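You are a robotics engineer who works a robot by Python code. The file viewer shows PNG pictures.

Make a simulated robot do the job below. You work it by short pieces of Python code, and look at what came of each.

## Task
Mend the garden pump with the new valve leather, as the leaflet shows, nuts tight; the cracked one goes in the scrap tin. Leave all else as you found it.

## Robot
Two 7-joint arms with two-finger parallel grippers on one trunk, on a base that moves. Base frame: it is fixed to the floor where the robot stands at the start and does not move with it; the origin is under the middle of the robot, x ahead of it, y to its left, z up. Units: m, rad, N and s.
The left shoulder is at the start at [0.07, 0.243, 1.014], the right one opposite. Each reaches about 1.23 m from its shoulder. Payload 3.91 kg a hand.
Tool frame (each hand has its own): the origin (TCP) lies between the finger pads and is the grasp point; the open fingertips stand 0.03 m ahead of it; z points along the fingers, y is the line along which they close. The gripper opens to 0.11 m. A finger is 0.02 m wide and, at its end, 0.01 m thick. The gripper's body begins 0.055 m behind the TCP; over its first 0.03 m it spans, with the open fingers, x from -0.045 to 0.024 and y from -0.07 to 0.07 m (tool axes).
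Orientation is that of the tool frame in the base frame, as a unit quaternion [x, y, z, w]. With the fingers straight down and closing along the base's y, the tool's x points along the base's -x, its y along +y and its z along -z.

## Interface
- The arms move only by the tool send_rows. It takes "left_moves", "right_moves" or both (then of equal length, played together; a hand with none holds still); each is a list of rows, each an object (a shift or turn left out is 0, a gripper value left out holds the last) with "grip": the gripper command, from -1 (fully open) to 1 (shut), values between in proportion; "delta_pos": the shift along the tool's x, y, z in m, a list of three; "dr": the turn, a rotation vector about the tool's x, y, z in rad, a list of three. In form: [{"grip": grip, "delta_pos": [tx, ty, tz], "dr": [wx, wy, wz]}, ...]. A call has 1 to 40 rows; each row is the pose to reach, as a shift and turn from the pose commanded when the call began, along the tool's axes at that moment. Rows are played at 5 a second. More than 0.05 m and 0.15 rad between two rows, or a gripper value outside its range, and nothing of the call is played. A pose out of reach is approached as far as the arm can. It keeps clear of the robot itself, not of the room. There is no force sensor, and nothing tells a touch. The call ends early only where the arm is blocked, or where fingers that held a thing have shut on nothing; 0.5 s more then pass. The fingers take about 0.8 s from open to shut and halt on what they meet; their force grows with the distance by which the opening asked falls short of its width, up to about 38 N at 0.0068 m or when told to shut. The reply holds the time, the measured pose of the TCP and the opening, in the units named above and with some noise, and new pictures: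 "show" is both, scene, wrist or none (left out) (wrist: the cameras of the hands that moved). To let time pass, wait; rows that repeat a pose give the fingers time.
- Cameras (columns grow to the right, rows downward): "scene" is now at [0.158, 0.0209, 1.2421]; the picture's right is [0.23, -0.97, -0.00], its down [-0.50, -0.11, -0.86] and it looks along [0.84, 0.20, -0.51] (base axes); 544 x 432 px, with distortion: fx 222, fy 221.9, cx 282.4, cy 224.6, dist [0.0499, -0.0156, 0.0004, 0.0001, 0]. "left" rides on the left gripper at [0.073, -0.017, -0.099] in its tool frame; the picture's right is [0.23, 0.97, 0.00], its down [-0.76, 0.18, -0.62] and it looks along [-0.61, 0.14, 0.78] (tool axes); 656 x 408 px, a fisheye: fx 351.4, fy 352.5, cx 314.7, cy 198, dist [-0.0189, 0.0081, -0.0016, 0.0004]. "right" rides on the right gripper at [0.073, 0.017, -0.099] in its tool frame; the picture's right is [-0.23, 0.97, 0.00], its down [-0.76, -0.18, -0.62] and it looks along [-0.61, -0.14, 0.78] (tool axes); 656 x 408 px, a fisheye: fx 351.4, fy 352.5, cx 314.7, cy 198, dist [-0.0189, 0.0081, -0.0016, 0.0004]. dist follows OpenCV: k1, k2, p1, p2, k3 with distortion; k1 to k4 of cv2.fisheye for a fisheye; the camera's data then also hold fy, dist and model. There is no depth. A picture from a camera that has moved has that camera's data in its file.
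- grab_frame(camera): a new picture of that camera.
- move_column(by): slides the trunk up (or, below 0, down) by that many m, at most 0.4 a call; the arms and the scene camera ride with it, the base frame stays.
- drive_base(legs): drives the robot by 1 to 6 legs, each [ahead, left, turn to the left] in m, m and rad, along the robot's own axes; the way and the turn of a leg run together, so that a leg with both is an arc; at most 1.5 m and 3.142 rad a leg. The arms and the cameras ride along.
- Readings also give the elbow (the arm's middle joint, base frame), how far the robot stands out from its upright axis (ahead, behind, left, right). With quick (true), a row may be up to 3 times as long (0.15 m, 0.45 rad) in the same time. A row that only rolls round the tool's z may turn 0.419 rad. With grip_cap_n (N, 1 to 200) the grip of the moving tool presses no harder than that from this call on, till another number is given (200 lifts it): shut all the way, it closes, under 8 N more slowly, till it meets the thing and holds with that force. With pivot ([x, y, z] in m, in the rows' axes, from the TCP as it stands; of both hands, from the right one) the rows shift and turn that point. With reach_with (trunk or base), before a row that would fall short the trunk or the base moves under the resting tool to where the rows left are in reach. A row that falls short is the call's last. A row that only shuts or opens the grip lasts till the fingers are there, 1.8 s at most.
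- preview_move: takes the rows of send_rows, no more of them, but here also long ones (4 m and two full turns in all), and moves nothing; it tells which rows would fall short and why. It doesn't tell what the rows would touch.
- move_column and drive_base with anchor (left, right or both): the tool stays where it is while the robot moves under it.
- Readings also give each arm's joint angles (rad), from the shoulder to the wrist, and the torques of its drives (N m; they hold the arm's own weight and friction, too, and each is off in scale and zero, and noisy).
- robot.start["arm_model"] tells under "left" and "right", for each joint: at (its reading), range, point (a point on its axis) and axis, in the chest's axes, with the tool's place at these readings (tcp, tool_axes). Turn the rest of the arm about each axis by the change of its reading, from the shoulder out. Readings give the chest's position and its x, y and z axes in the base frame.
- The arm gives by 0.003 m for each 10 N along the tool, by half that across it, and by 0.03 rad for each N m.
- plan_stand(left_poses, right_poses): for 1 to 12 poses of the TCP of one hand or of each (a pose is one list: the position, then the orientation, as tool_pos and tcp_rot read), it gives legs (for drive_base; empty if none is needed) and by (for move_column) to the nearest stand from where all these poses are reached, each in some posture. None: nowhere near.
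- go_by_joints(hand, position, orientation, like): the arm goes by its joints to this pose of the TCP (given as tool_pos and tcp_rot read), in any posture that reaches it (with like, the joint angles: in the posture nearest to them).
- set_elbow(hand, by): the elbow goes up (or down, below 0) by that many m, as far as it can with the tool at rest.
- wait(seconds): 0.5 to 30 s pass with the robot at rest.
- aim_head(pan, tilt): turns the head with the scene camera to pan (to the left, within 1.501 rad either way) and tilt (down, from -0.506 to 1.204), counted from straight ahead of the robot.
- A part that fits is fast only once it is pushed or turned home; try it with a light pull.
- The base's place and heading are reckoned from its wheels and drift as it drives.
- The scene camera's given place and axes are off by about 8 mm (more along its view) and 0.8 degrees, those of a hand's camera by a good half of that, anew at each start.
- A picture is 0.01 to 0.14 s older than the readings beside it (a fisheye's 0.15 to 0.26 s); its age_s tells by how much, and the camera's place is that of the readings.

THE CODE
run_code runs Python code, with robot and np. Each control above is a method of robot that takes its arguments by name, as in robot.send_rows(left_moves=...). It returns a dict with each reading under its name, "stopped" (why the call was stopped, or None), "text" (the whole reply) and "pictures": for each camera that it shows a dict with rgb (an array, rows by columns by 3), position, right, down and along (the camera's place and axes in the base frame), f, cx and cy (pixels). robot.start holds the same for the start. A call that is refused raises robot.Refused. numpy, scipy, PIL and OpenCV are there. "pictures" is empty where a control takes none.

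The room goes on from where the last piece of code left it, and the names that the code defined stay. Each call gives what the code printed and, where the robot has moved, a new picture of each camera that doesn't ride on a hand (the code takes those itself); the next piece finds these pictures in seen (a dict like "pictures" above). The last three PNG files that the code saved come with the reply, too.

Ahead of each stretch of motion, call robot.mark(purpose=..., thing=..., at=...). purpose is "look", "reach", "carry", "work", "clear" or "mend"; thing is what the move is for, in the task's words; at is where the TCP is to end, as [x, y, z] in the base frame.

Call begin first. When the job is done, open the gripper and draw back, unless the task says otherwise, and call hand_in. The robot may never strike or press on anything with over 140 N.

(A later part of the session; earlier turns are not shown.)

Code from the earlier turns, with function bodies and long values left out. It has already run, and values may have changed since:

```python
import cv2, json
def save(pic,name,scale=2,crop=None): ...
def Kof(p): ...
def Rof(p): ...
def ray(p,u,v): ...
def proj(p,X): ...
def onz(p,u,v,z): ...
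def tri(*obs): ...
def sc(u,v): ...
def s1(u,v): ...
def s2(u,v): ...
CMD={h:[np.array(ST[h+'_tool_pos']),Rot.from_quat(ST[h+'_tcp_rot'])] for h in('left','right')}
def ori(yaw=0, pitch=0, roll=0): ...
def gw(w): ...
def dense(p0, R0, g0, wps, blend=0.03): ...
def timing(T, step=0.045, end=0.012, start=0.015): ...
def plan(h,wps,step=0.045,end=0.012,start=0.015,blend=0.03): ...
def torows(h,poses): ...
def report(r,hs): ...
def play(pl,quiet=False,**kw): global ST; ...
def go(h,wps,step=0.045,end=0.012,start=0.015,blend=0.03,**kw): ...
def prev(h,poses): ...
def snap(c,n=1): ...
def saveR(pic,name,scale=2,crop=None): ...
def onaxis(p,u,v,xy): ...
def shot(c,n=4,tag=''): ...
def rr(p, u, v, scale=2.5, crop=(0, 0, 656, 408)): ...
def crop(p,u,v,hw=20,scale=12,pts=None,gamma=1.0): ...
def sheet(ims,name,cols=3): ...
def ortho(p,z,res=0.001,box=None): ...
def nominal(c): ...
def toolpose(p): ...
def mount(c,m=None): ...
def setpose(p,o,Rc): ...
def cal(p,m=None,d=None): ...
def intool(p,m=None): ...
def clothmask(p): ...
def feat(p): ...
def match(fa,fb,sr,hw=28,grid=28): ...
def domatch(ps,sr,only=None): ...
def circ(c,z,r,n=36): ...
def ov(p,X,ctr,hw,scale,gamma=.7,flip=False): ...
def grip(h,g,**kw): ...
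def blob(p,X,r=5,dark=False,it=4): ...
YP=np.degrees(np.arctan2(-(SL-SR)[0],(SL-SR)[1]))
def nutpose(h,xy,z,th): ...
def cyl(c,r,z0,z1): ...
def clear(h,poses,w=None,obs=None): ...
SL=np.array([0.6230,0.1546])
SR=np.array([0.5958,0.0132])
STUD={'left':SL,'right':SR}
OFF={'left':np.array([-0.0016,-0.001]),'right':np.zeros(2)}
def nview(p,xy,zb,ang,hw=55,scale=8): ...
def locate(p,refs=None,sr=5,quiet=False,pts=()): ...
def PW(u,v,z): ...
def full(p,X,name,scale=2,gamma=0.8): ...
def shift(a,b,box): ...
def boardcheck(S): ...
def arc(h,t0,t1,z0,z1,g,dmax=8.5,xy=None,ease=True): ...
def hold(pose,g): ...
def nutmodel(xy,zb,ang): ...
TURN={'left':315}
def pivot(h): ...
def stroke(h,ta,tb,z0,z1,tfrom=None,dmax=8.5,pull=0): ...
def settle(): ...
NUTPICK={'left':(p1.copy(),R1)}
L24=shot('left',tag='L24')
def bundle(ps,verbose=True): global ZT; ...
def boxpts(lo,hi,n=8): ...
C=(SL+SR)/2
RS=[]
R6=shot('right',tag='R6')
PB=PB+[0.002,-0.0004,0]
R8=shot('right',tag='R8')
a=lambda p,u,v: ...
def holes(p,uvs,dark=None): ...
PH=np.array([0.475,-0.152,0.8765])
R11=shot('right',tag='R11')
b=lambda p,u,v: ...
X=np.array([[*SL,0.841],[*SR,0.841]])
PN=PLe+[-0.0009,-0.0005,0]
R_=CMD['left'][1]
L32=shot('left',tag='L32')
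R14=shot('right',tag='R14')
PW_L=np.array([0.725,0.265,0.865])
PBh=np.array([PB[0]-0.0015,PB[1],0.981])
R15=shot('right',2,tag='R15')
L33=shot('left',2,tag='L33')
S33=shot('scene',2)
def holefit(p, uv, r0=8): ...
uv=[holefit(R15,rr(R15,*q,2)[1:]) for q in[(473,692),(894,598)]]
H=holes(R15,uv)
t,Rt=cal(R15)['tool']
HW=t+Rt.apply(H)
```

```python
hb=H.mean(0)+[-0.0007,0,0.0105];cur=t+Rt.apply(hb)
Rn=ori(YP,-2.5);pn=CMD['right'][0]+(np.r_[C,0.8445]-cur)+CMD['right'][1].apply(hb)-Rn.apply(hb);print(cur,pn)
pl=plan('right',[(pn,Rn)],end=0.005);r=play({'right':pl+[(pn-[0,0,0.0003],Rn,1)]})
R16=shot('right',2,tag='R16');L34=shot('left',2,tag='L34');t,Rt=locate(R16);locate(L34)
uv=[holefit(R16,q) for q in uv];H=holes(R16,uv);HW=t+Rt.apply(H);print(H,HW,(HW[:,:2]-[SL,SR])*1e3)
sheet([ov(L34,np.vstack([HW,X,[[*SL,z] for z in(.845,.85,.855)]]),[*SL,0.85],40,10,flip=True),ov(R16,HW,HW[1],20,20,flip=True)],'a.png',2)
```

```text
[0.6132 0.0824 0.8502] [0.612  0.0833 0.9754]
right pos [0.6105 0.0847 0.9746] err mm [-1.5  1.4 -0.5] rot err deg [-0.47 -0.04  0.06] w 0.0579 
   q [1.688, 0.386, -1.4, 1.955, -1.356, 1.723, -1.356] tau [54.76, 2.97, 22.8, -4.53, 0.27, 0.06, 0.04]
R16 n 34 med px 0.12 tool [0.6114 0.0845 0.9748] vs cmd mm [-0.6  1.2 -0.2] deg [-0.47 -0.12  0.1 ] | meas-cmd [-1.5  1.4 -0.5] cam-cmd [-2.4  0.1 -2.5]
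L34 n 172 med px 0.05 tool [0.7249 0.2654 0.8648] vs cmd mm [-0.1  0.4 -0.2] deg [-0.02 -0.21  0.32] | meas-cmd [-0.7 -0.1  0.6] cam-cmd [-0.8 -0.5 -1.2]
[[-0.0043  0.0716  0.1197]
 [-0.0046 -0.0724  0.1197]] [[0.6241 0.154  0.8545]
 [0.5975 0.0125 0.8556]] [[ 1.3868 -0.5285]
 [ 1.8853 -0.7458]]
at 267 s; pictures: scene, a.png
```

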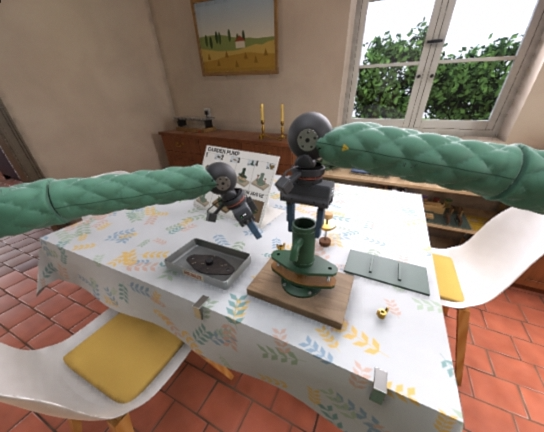

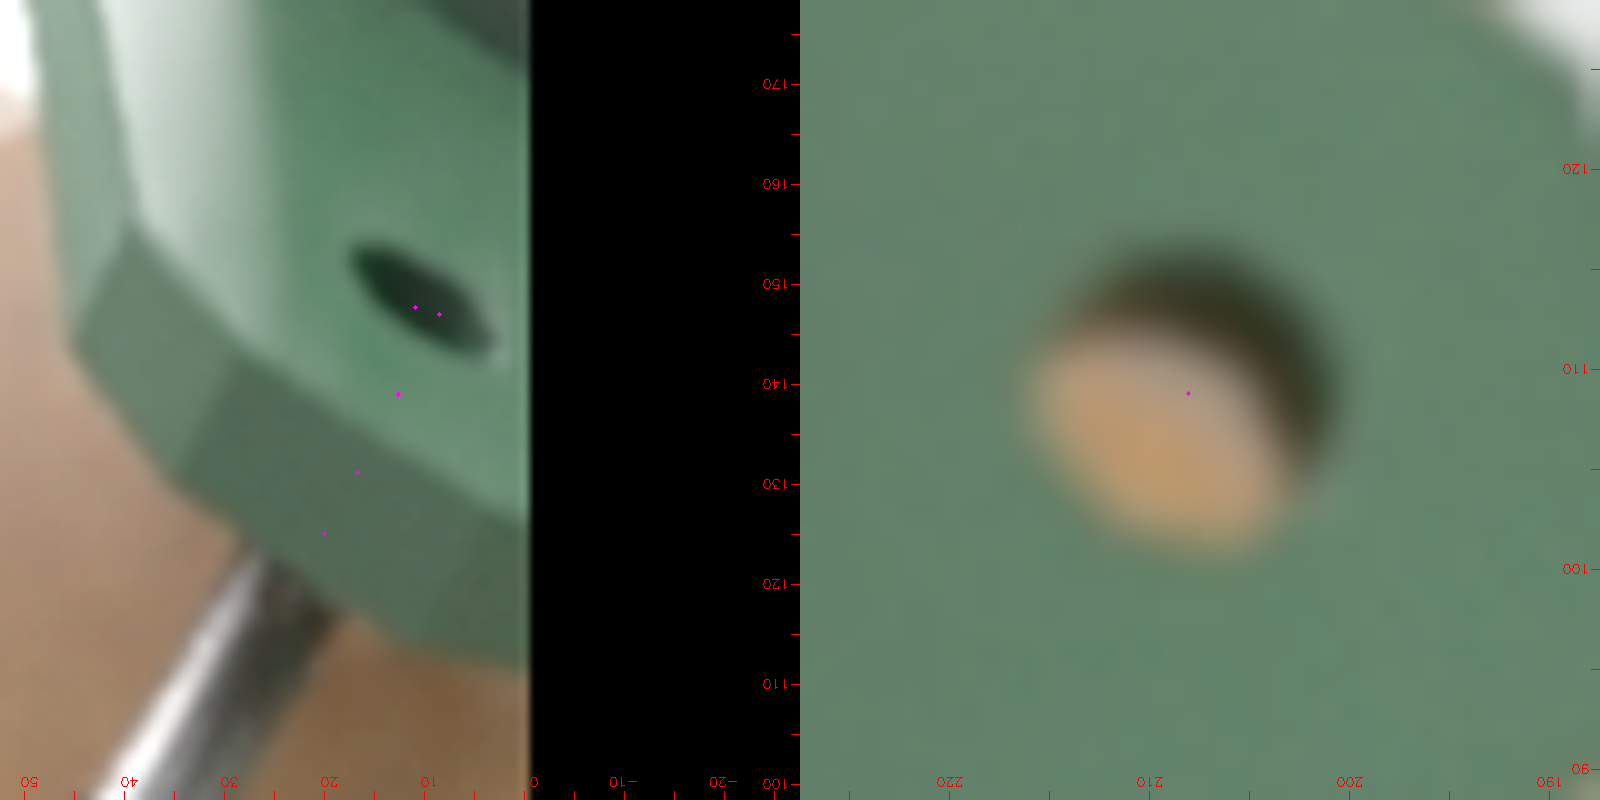

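```python
pn=pn+[-0.0009,0.0005,0]
r=play({'right':[(pn+[0,0,z],Rn,1) for z in(-0.002,-0.005,-0.008,-0.011,-0.0115)]})
R17=shot('right',2,tag='R17');L35=shot('left',2,tag='L35');t,Rt=locate(R17);locate(L35,quiet=True)
full(R17,X,'a.png');sheet([ov(L35,np.vstack([X,[[*SL,z] for z in(.845,.85,.855)]]),[*SL,0.84],40,10,flip=True)],'b.png',1)
```

```text
right pos [0.6097 0.0845 0.962 ] err mm [-1.4  0.7 -1.9] rot err deg [-0.36 -0.05  0.06] w 0.0579 
   q [1.676, 0.386, -1.408, 1.962, -1.372, 1.712, -1.353] tau [54.72, 2.65, 22.82, -4.28, 0.33, 0.09, -0.07]
R17 n 43 med px 0.08 tool [0.6091 0.0851 0.9626] vs cmd mm [-2.   1.3 -1.2] deg [-0.33 -0.09  0.11] | meas-cmd [-1.4  0.7 -1.9] cam-cmd [-2.3  0.6 -1.5]
at 269 s; pictures: scene, a.png, b.png
```

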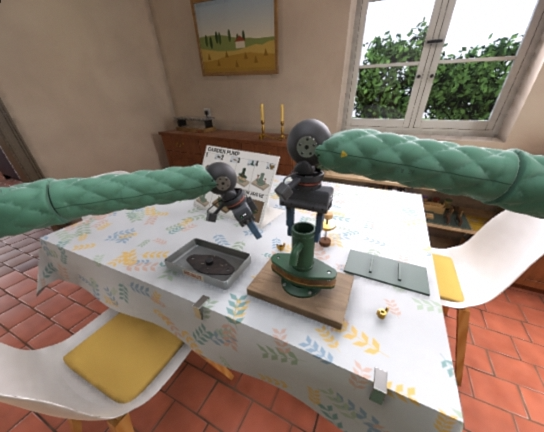

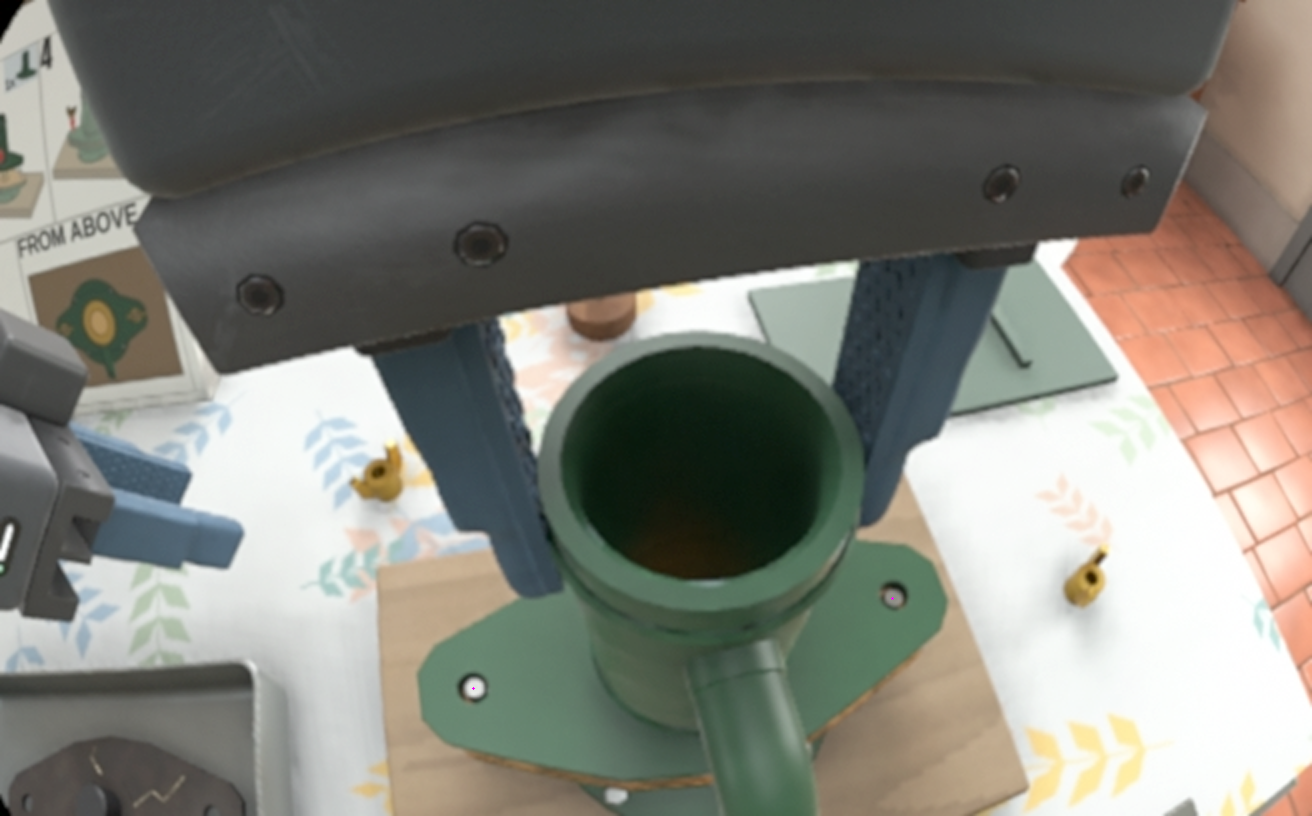

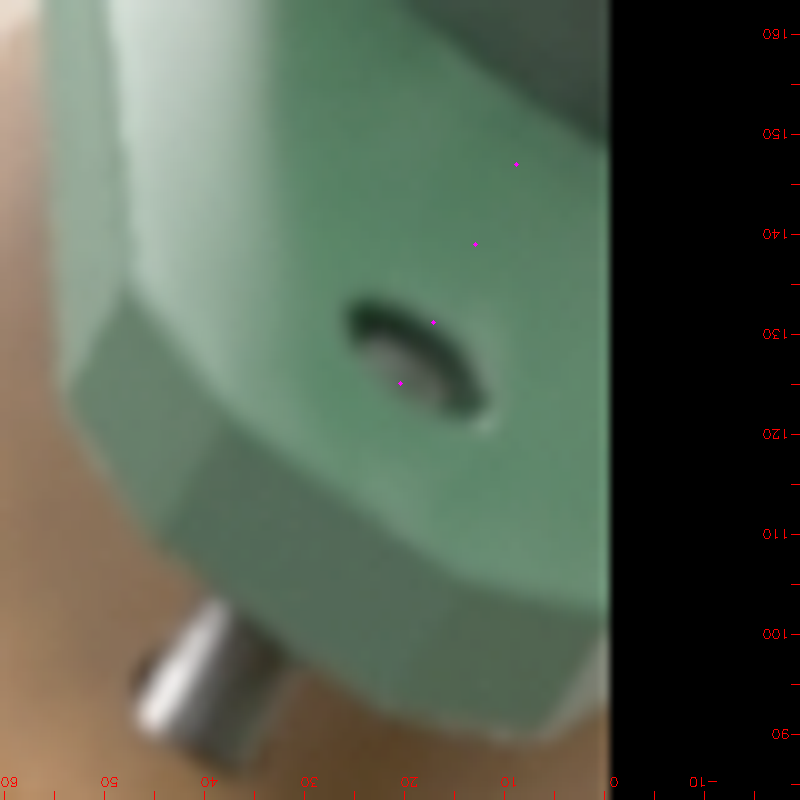

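```python
r=go('right',[(pn+[0,0,-0.034],)],start=0.005,step=0.007,end=0.002)
R18=shot('right',2,tag='R18');L36=shot('left',2,tag='L36');t,Rt=locate(R18);locate(L36,quiet=True)
Xh=np.vstack([X,circ(SL,0.8258,0.005,12),circ(SR,0.8258,0.005,12)])
full(R18,Xh,'a.png');sheet([ov(p,Xh,[*SL,0.826],40,10,flip=True) for p in(L24,L36)],'b.png',2)
```

```text
right pos [0.6104 0.0833 0.9465] err mm [-0.7 -0.5  5.1] rot err deg [0.12 0.14 0.16] w 0.0579 
   q [1.658, 0.391, -1.422, 1.965, -1.388, 1.696, -1.36] tau [44.35, 0.19, 14.9, -1.5, 0.2, -0.76, 0.01]
R18 n 51 med px 0.08 tool [0.6097 0.0831 0.9462] vs cmd mm [-1.4 -0.7  4.8] deg [0.01 0.16 0.15] | meas-cmd [-0.7 -0.5  5.1] cam-cmd [-1.5 -0.4  3.7]
at 270 s; pictures: scene, a.png, b.png
```

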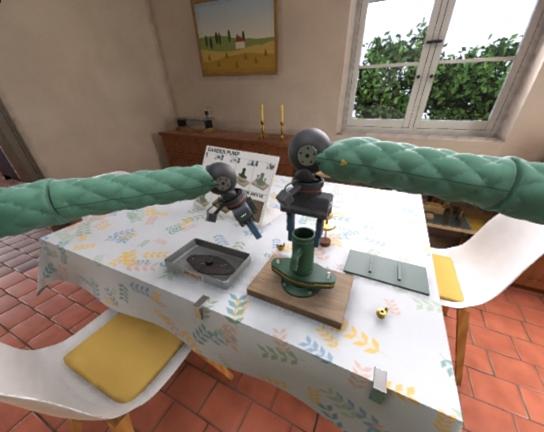

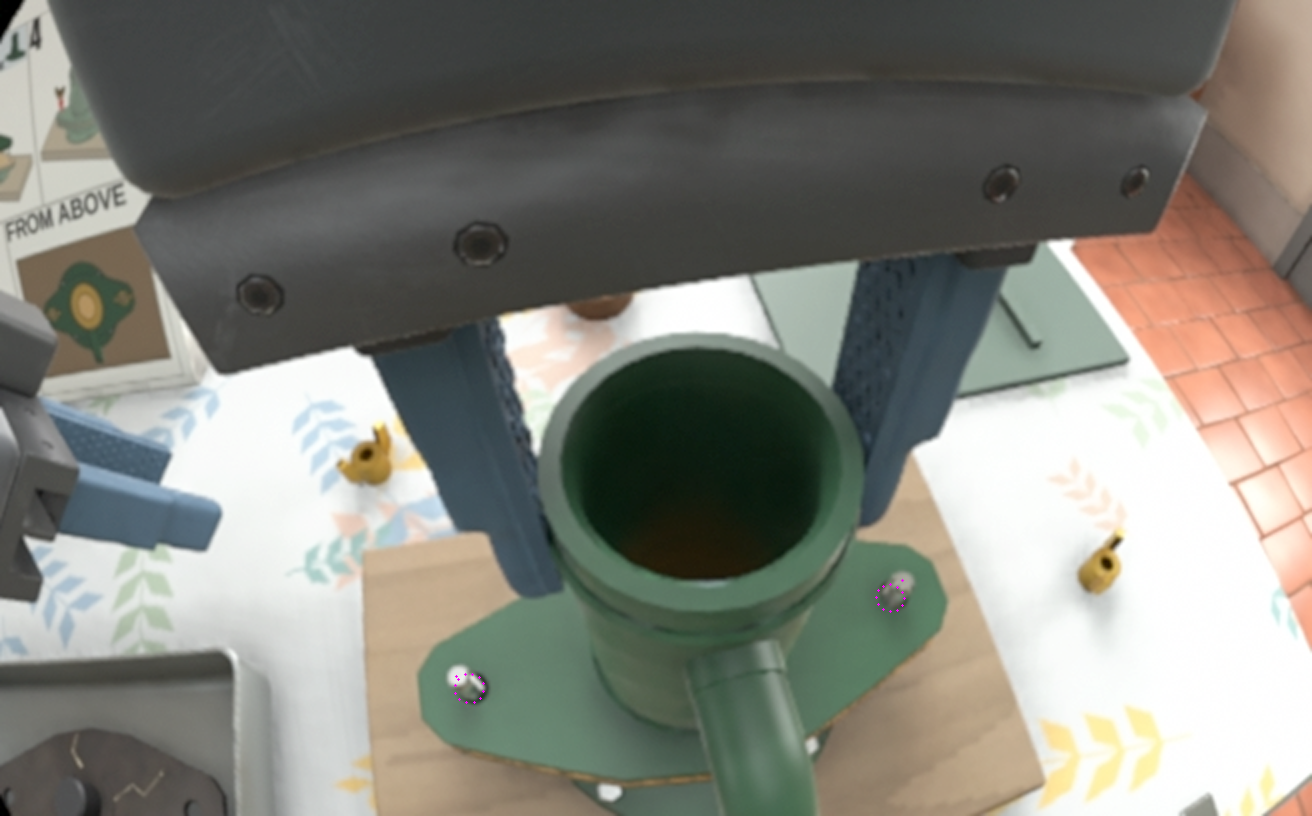

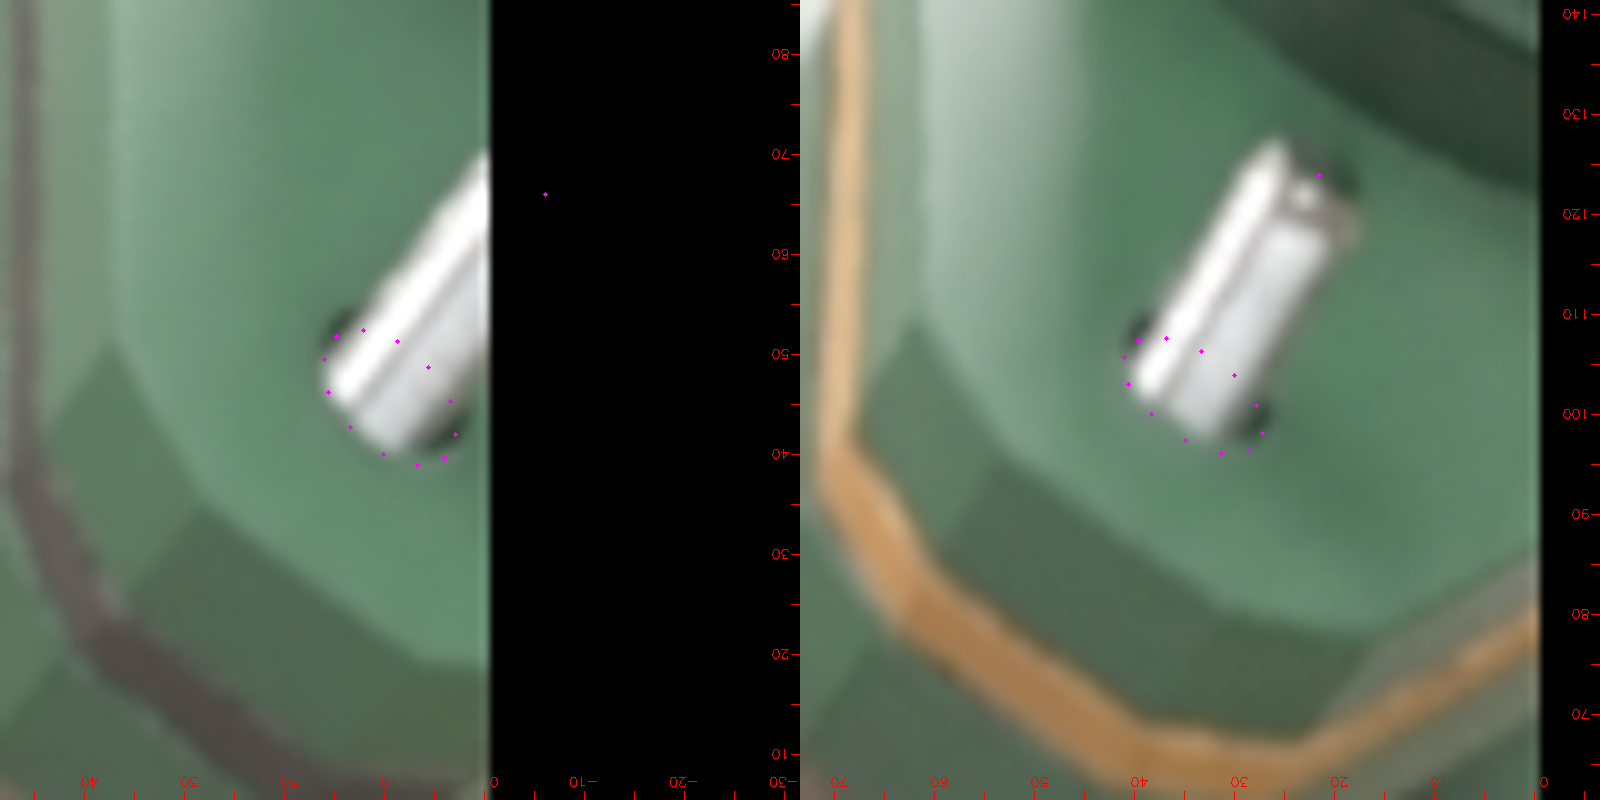

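```python
pc=pn+[0,0,-0.029]
robot.mark(purpose='clear',thing='pump barrel',at=(pc+[0,0,0.055]).tolist())
r=play({'right':[(pc,Rn,1),(pc,Rn,gw(0.078))]})
pr,Rr=NUTPICK['right'];pr=pr+[0,0,0.0005]
robot.mark(purpose='reach',thing='right wing nut',at=pr.tolist())
pl=plan('right',[(pc+[0,0,0.06],),([0.58,-0.06,0.985],ori(-28,-6),gw(0.06)),(pr+[0,0,0.06],Rr,gw(0.036)),(pr,)],blend=0.04,end=0.007);clear('right',pl,obs=['barrel','spout'])
r=play({'right':pl})
R19=shot('right',2,tag='R19')
sheet([crop(p,305,160,90,4)[::-1,::-1] for p in(R6,R19)],'a.png',2)
```

```text
right pos [0.6089 0.086  0.946 ] err mm [-2.2  2.2 -0.4] rot err deg [-0.11  0.04  0.17] w 0.0778 
   q [1.658, 0.389, -1.422, 1.969, -1.391, 1.695, -1.356] tau [47.75, 3.56, 16.85, -2.82, 0.05, 0.11, -0.07]
{'barrel': (0.0099, 't1', 0), 'spout': (0.0374, 't1', 0)}
right pos [ 0.5713 -0.1291  0.7853] err mm [-1.3 -0.2 -1.3] rot err deg [-0.41  0.17  0.12] w 0.0367 
   q [1.436, 0.888, -1.51, 2.234, -1.517, 1.45, -0.834] tau [38.31, 5.62, 15.44, 0.91, 0.04, -0.13, -0.02]
at 274 s; pictures: scene, a.png
```

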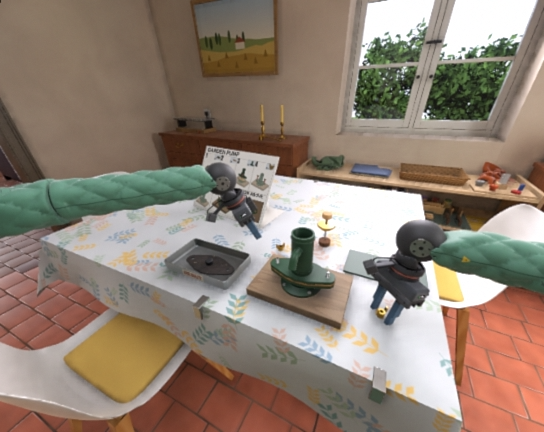

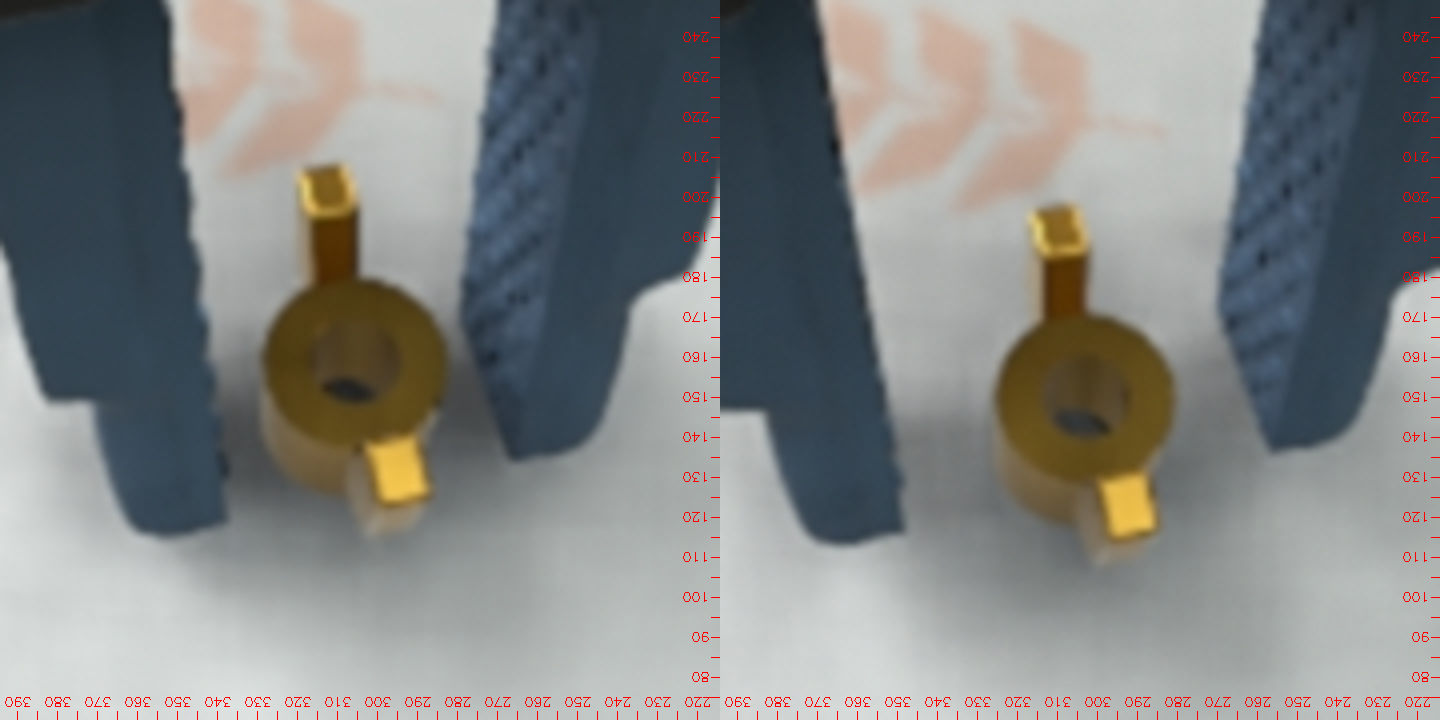

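```python
r=grip('right',1);R20=shot('right',2,tag='R20');locate(R20)
ph,_=nutpose('right',SR+OFF['right'],0.876,45)
robot.mark(purpose='carry',thing='right wing nut',at=nutpose('right',SR,0.8435,45)[0].tolist())
pl=plan('right',[(pr+[0,0,0.075],),(ph+[-0.004,-0.03,0.015],),(ph,)],blend=0.04,end=0.007);clear('right',pl,obs=['barrel','spout'])
if abs(r['right_width']-0.017)<0.002: r=play({'right':pl});settle()
R21=shot('right',tag='R21');locate(R21)
full(R21,Xh,'b.png');sheet([crop(R20,305,140,50,8,gamma=.6),crop(R21,305,140,50,8,proj(cal(R21),Xh),gamma=.6)],'a.png',2)
```

```text
right pos [ 0.5711 -0.1285  0.7882] err mm [-1.5  0.4  1.6] rot err deg [-0.26 -0.04  0.1 ] w 0.0168 
   q [1.436, 0.89, -1.51, 2.236, -1.518, 1.449, -0.834] tau [37.56, 5.95, 15.68, 0.34, 0.1, -0.05, -0.02]
R20 n 0 med px -1.00 tool [ 0.5711 -0.1288  0.7868] vs cmd mm [-1.5  0.1  0.2] deg [-0.24 -0.04  0.11] | meas-cmd [-1.5  0.4  1.6] cam-cmd [-1.6 -0.2 -1.1]
{'barrel': (0.0207, 'f1', 8), 'spout': (0.0561, 't1', 8)}
right pos [0.5952 0.0089 0.8984] err mm [-2.7  0.3  0.4] rot err deg [-0.31  0.11  0.11] w 0.0168 
   q [1.593, 0.599, -1.449, 2.096, -1.368, 1.517, -0.661] tau [44.89, 2.9, 17.01, -2.06, 0.06, -0.22, 0.05]
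R21 n 204 med px 0.05 tool [0.596  0.0091 0.8967] vs cmd mm [-1.9  0.4 -1.3] deg [-0.34 -0.1   0.11] | meas-cmd [-2.6  0.3  0.4] cam-cmd [-3.6  1.1 -1.7]
at 277 s; pictures: scene, b.png, a.png
```

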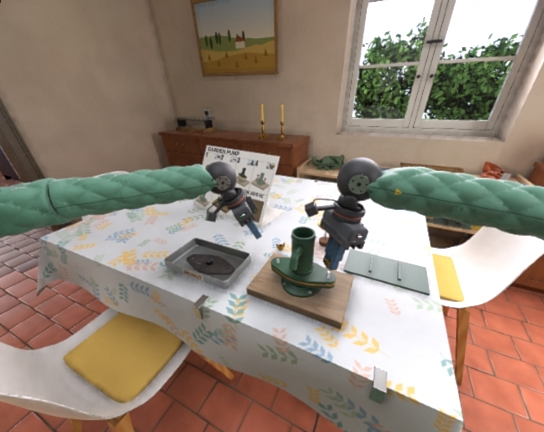

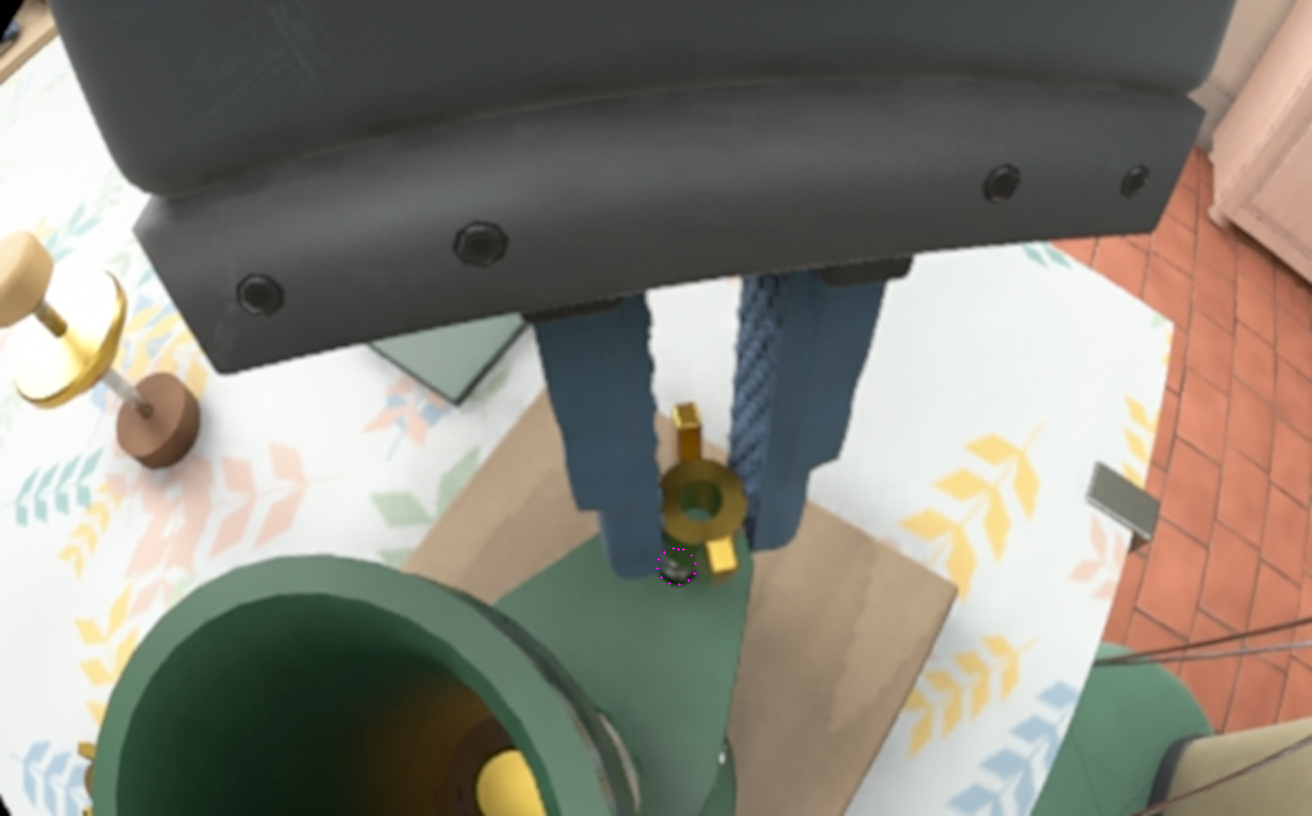

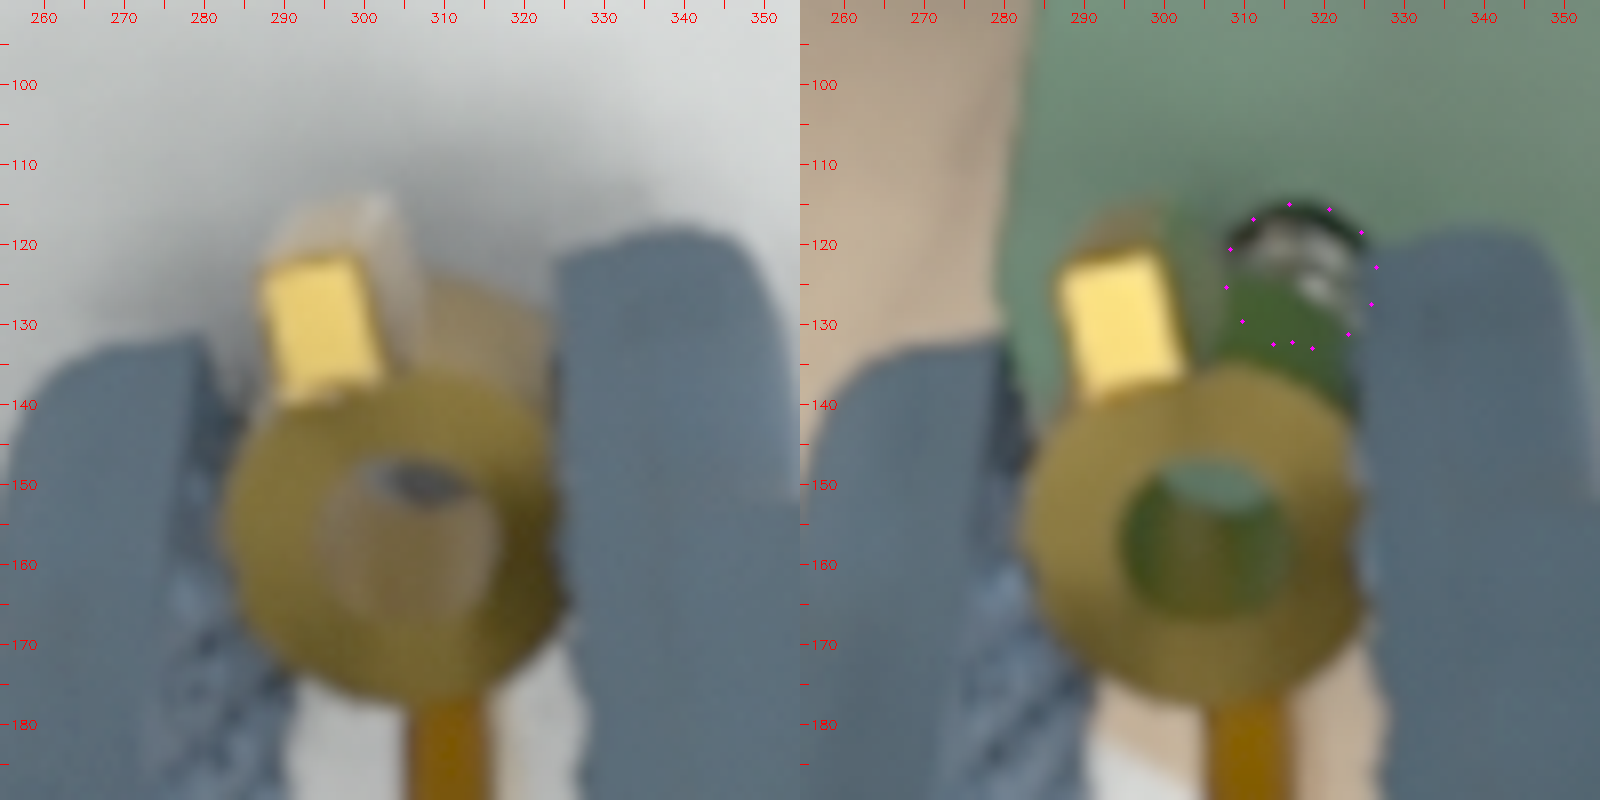

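```python
c=cal(R21);t,Rt=c['tool'];hub=onz(c,305.3,157,t[2]-0.0173);NH=Rt.inv().apply(hub-t);print(hub,NH,(hub[:2]-SR)*1e3)
dxy=SR-hub[:2]
if np.linalg.norm(dxy)<0.004:
    xy=SR+OFF['right']+dxy
    r=play({'right':[(*nutpose('right',xy,z,45),1) for z in(0.870,0.863,0.859,0.857,0.8565)]})
    R22=shot('right',tag='R22');t,Rt=locate(R22);hub=t+Rt.apply(NH);print(hub,(hub[:2]-SR)*1e3,'bottom',hub[2]-0.017)
    sheet([crop(R22,305,140,50,8,proj(cal(R22),Xh),gamma=.6)],'a.png',1)
```

```text
[0.5926 0.0137 0.8794] [ 0.0021 -0.0002  0.0181] [-2.9719  0.4541]
right pos [0.5983 0.0082 0.8778] err mm [-2.6  0.  -0.7] rot err deg [-0.26 -0.04  0.1 ] w 0.0168 
   q [1.571, 0.6, -1.463, 2.094, -1.396, 1.503, -0.672] tau [44.9, 2.58, 16.99, -2.25, 0.13, -0.17, 0.05]
R22 n 57 med px 0.06 tool [0.5994 0.0091 0.8792] vs cmd mm [-1.4  0.9  0.7] deg [-0.3  -0.1   0.14] | meas-cmd [-2.6  0.  -0.7] cam-cmd [-3.   0.4 -1.5]
[0.596  0.0136 0.8619] [0.4397 0.4431] bottom 0.8449479183361022
at 278 s; pictures: scene, a.png
```

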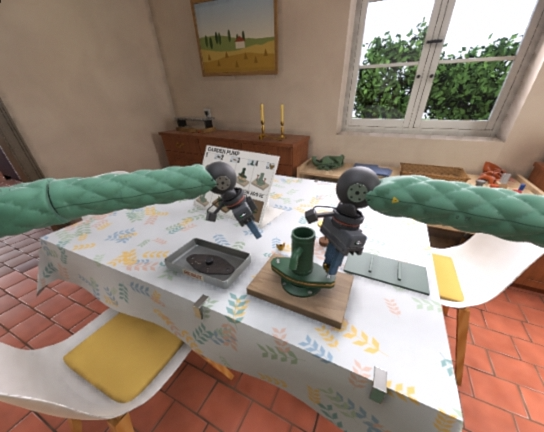

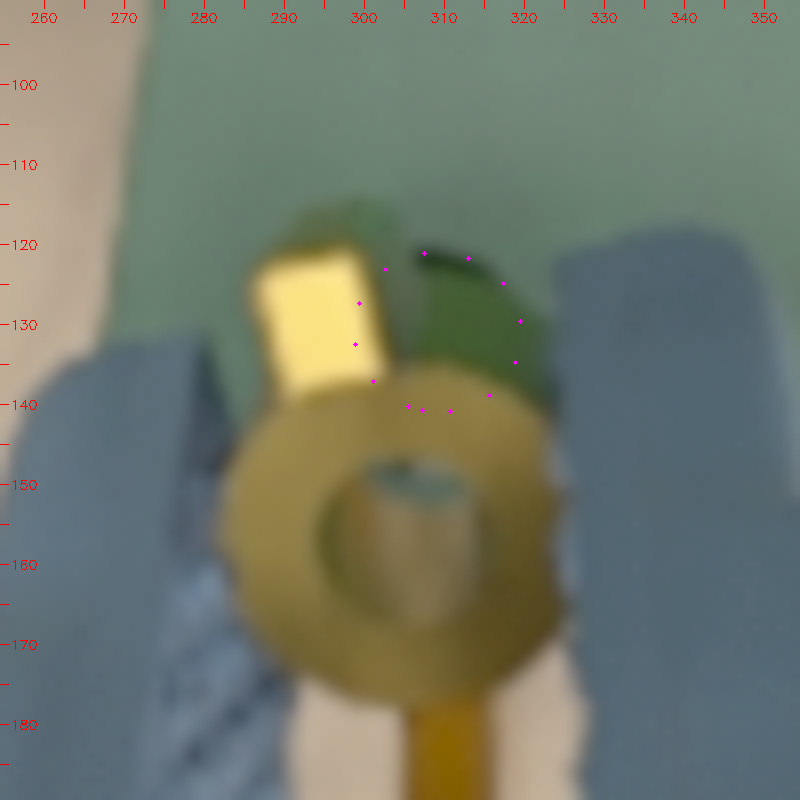

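```python
xy=xy+[-0.0002,-0.0003]
r=play({'right':[(*nutpose('right',xy,z,45),1) for z in(0.854,0.851,0.8485)]})
if r['right_tool_pos'][2]-CMD['right'][0][2]<0.002:
    r=play({'right':[(*nutpose('right',xy,z,45),1) for z in(0.845,0.8425,0.841,0.8405)]})
R23=shot('right',tag='R23');t,Rt=locate(R23);hub=t+Rt.apply(NH);print(hub,(hub[:2]-SR)*1e3,'bottom',hub[2]-0.017)
sheet([crop(p,305,160,50,8,gamma=.6)[::-1,::-1] for p in(RS[-3],R23)],'a.png',2)
```

```text
right pos [0.5982 0.0094 0.8719] err mm [-2.5  1.5  1.4] rot err deg [-0.26 -0.04  0.1 ] w 0.0168 
   q [1.56, 0.602, -1.468, 2.096, -1.408, 1.497, -0.674] tau [45.18, 4.24, 16.84, -1.96, -0.3, 0.01, 0.03]
right pos [0.5988 0.0092 0.8662] err mm [-1.9  1.3  3.7] rot err deg [-0.26 -0.06  0.25] w 0.0168 
   q [1.553, 0.602, -1.471, 2.094, -1.415, 1.494, -0.675] tau [40.81, 4.58, 13.04, -4.51, -1.1, 0.22, -0.05]
R23 n 7 med px -1.00 tool [0.5982 0.009  0.865 ] vs cmd mm [-2.5  1.1  2.5] deg [-0.21 -0.01  0.15] | meas-cmd [-1.9  1.3  3.7] cam-cmd [-3.2  0.9  1.3]
[0.5947 0.0136 0.8477] [-0.8708  0.388 ] bottom 0.8307297906110567
at 280 s; pictures: scene, a.png
```

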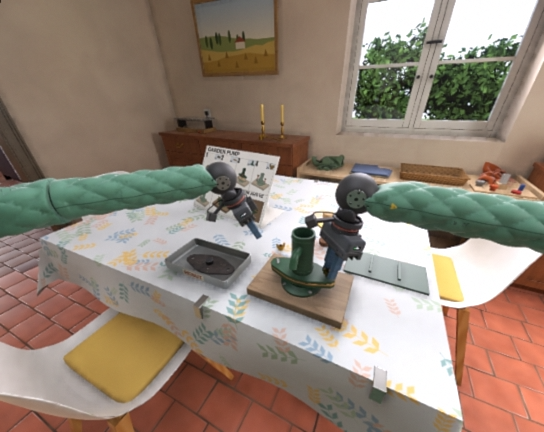

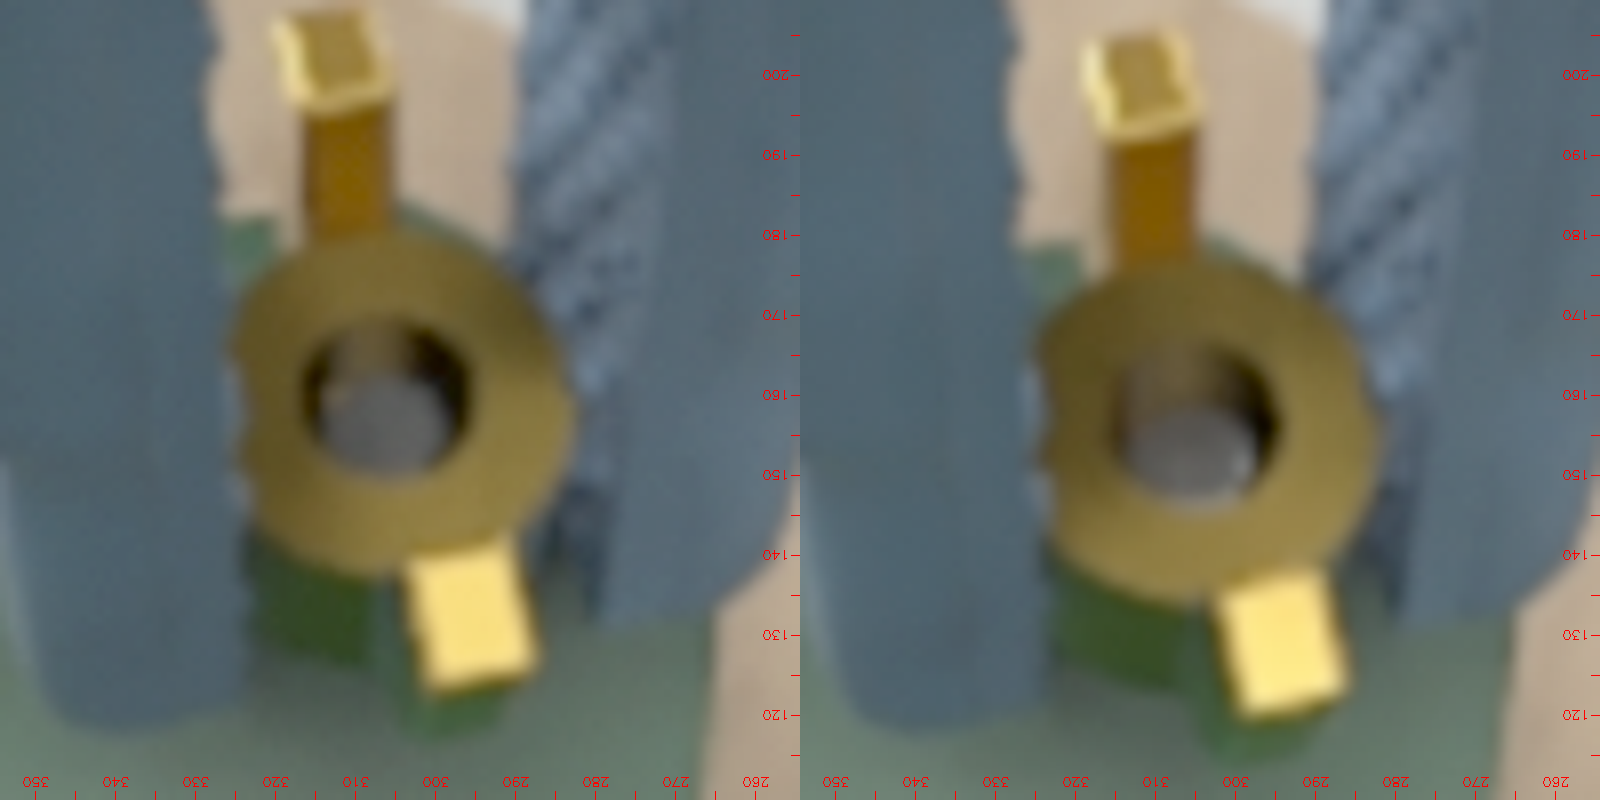

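```python
robot.mark(purpose='work',thing='right wing nut',at=nutpose('right',SR,0.84,0)[0].tolist())
OFF['right']=np.array([0.0012,-0.0006])
def first(h,xy0,z0,z1,inh):
    out=[];ths=[45-90*u for u in np.arange(1,12)/11]
    for k,th in enumerate(ths):
        u=(k+1)/11;dx=lambda t:ori(YP-90+t).apply([1,0,0])[:2]*inh
        base=(xy0+dx(45))*(1-u)+(STUD[h]+OFF[h])*u
        out.append((*nutpose(h,base-dx(th),z0+(z1-z0)*u,th),1))
    return out
r=play({'right':first('right',xy,0.841,0.8408,0.0011)});TURN['right']=990
R24=shot('right',2,tag='R24')
z0=0.840+TURN['right']/360*0.00125
r,rise=stroke('right',45,-45,z0,z0-0.001,pull=0.0045);TURN['right']-=90
R25=shot('right',2,tag='R25')
sheet([crop(p,305,160,50,8,gamma=.6)[::-1,::-1] for p in(R24,R25)],'a.png',2)
```

```text
right pos [0.5893 0.0097 0.8636] err mm [-2.7  0.3  0.8] rot err deg [-0.19  0.28  0.23] w 0.0168 
   q [1.611, 0.593, -1.531, 2.217, -1.691, 1.492, 1.031] tau [40.23, 3.8, 12.15, -4.86, -0.95, 0.49, -0.12]
w 0.0325 0.0325 rise mm -0.9 err [-2.8 -0.5 -3.7] rot [ 0.04  0.01 -0.02] tau [49.04, 4.26, 20.6, -3.92, -1.04, 0.28, 0.04]
at 290 s; pictures: scene, a.png
```

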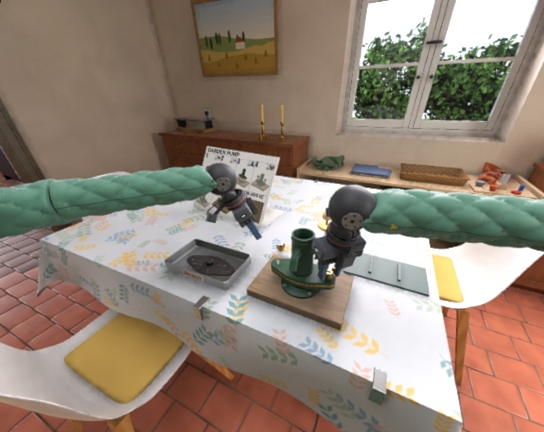

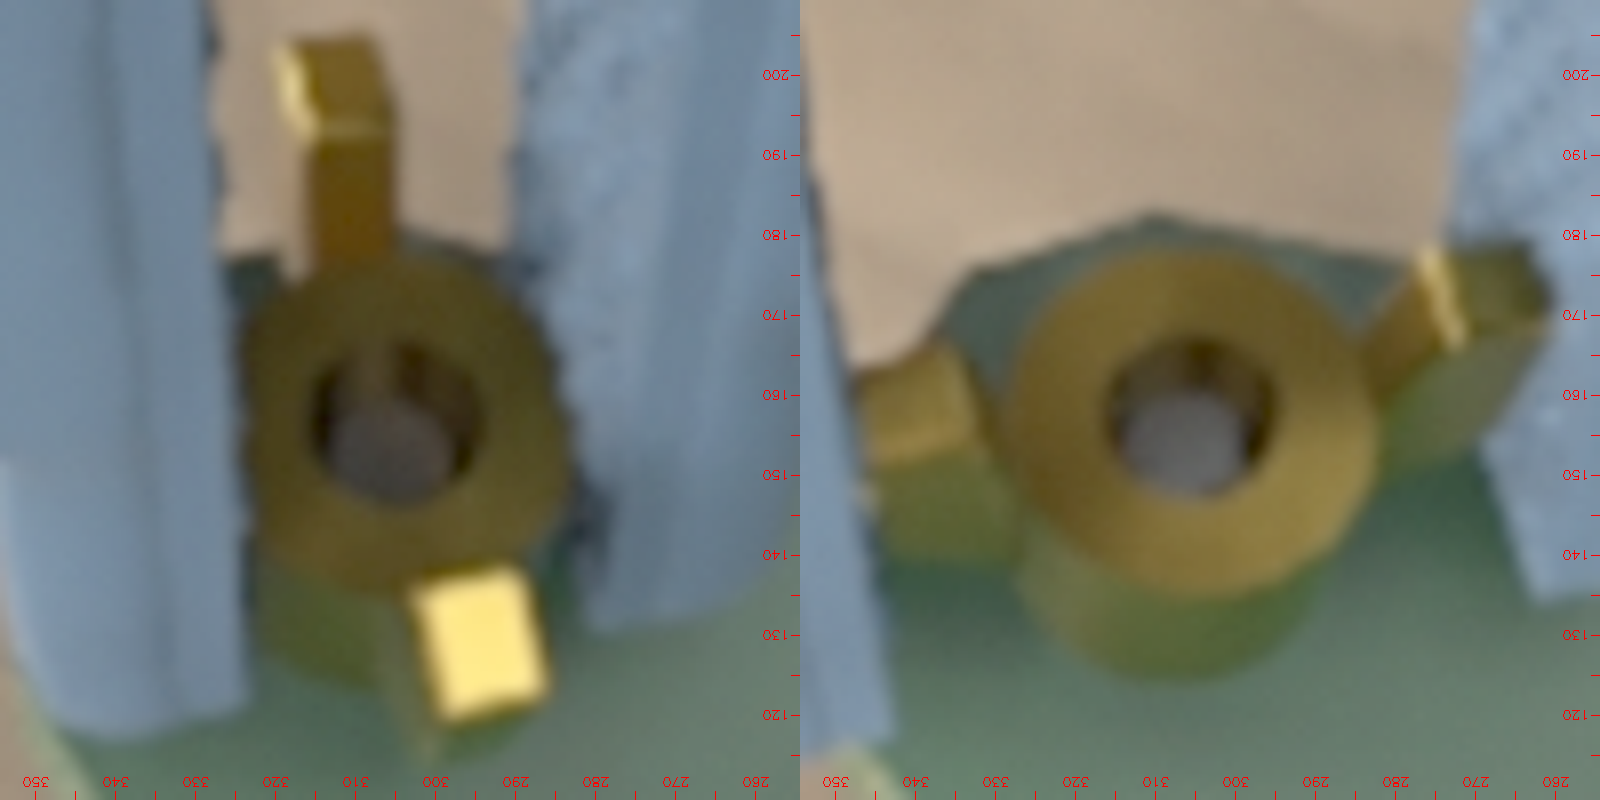

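```python
OFF['right']=np.array([0.0005,-0.0006]);RS2=[];TURN['right']=945
while TURN['right']>140:
    z0=0.840+TURN['right']/360*0.00125
    r,rise=stroke('right',45,-45,z0,z0-0.0005);TURN['right']-=90
    p=shot('right',2,tag='Rt%d'%TURN['right']);RS2.append(p)
    if r['stopped'] or abs(r['w0']-r['right_width'])>0.0005 or abs(r['right_joint torques'][6])>0.25: break
print(TURN)
sheet([crop(p,305,160,60,4,gamma=.6)[::-1,::-1] for p in RS2],'a.png',3)
```

```text
w 0.0171 0.0171 rise mm -0.6 err [-2.   1.  -0.5] rot [-0.07 -0.03 -0.03] tau [43.39, 3.93, 15.06, -2.5, -0.4, 0.65, -0.01]
w 0.0323 0.0323 rise mm -0.8 err [-1.8  1.  -1. ] rot [-0.24  0.03  0.22] tau [45.78, 3.75, 16.98, -4.59, -1.1, 0.16, -0.11]
w 0.0169 0.0169 rise mm 0.8 err [-1.7  1.2  0.4] rot [-0.02  0.1   0.24] tau [41.3, 3.52, 14.15, -1.96, -0.05, 0.22, -0.08]
w 0.0322 0.0322 rise mm -2.1 err [-2.   0.6 -1.7] rot [-0.22  0.05 -0.04] tau [45.73, 3.75, 17.44, -4.81, -1.15, 0.09, -0.01]
w 0.0167 0.0167 rise mm 1.0 err [-2.   1.3 -0.1] rot [ 0.03 -0.01  0.13] tau [43.35, 4.01, 15.43, -2.38, -0.35, 0.33, -0.2]
w 0.0324 0.0324 rise mm 0.7 err [-0.8  0.1 -0.2] rot [ 0.11  0.15 -0.  ] tau [43.58, 4.8, 15.48, -2.58, -0.32, 0.84, 0.04]
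w 0.0168 0.0168 rise mm -1.1 err [-3.   1.3 -0.5] rot [ 0.04  0.01 -0.02] tau [43.38, 3.83, 15.92, -4.61, -0.85, 0.54, -0.01]
w 0.0323 0.0322 rise mm 0.0 err [-1.2  0.8 -0.3] rot [0.09 0.13 0.25] tau [42.94, 3.06, 14.5, -2.66, -0.3, 0.59, -0.13]
w 0.0166 0.0166 rise mm -0.3 err [-2.3  0.8 -1.1] rot [-0.07 -0.03 -0.03] tau [41.98, 3.31, 14.95, -0.8, 0.45, 0.42, -0.13]
{'left': 1125, 'right': 135}
at 351 s; pictures: scene, a.png
```

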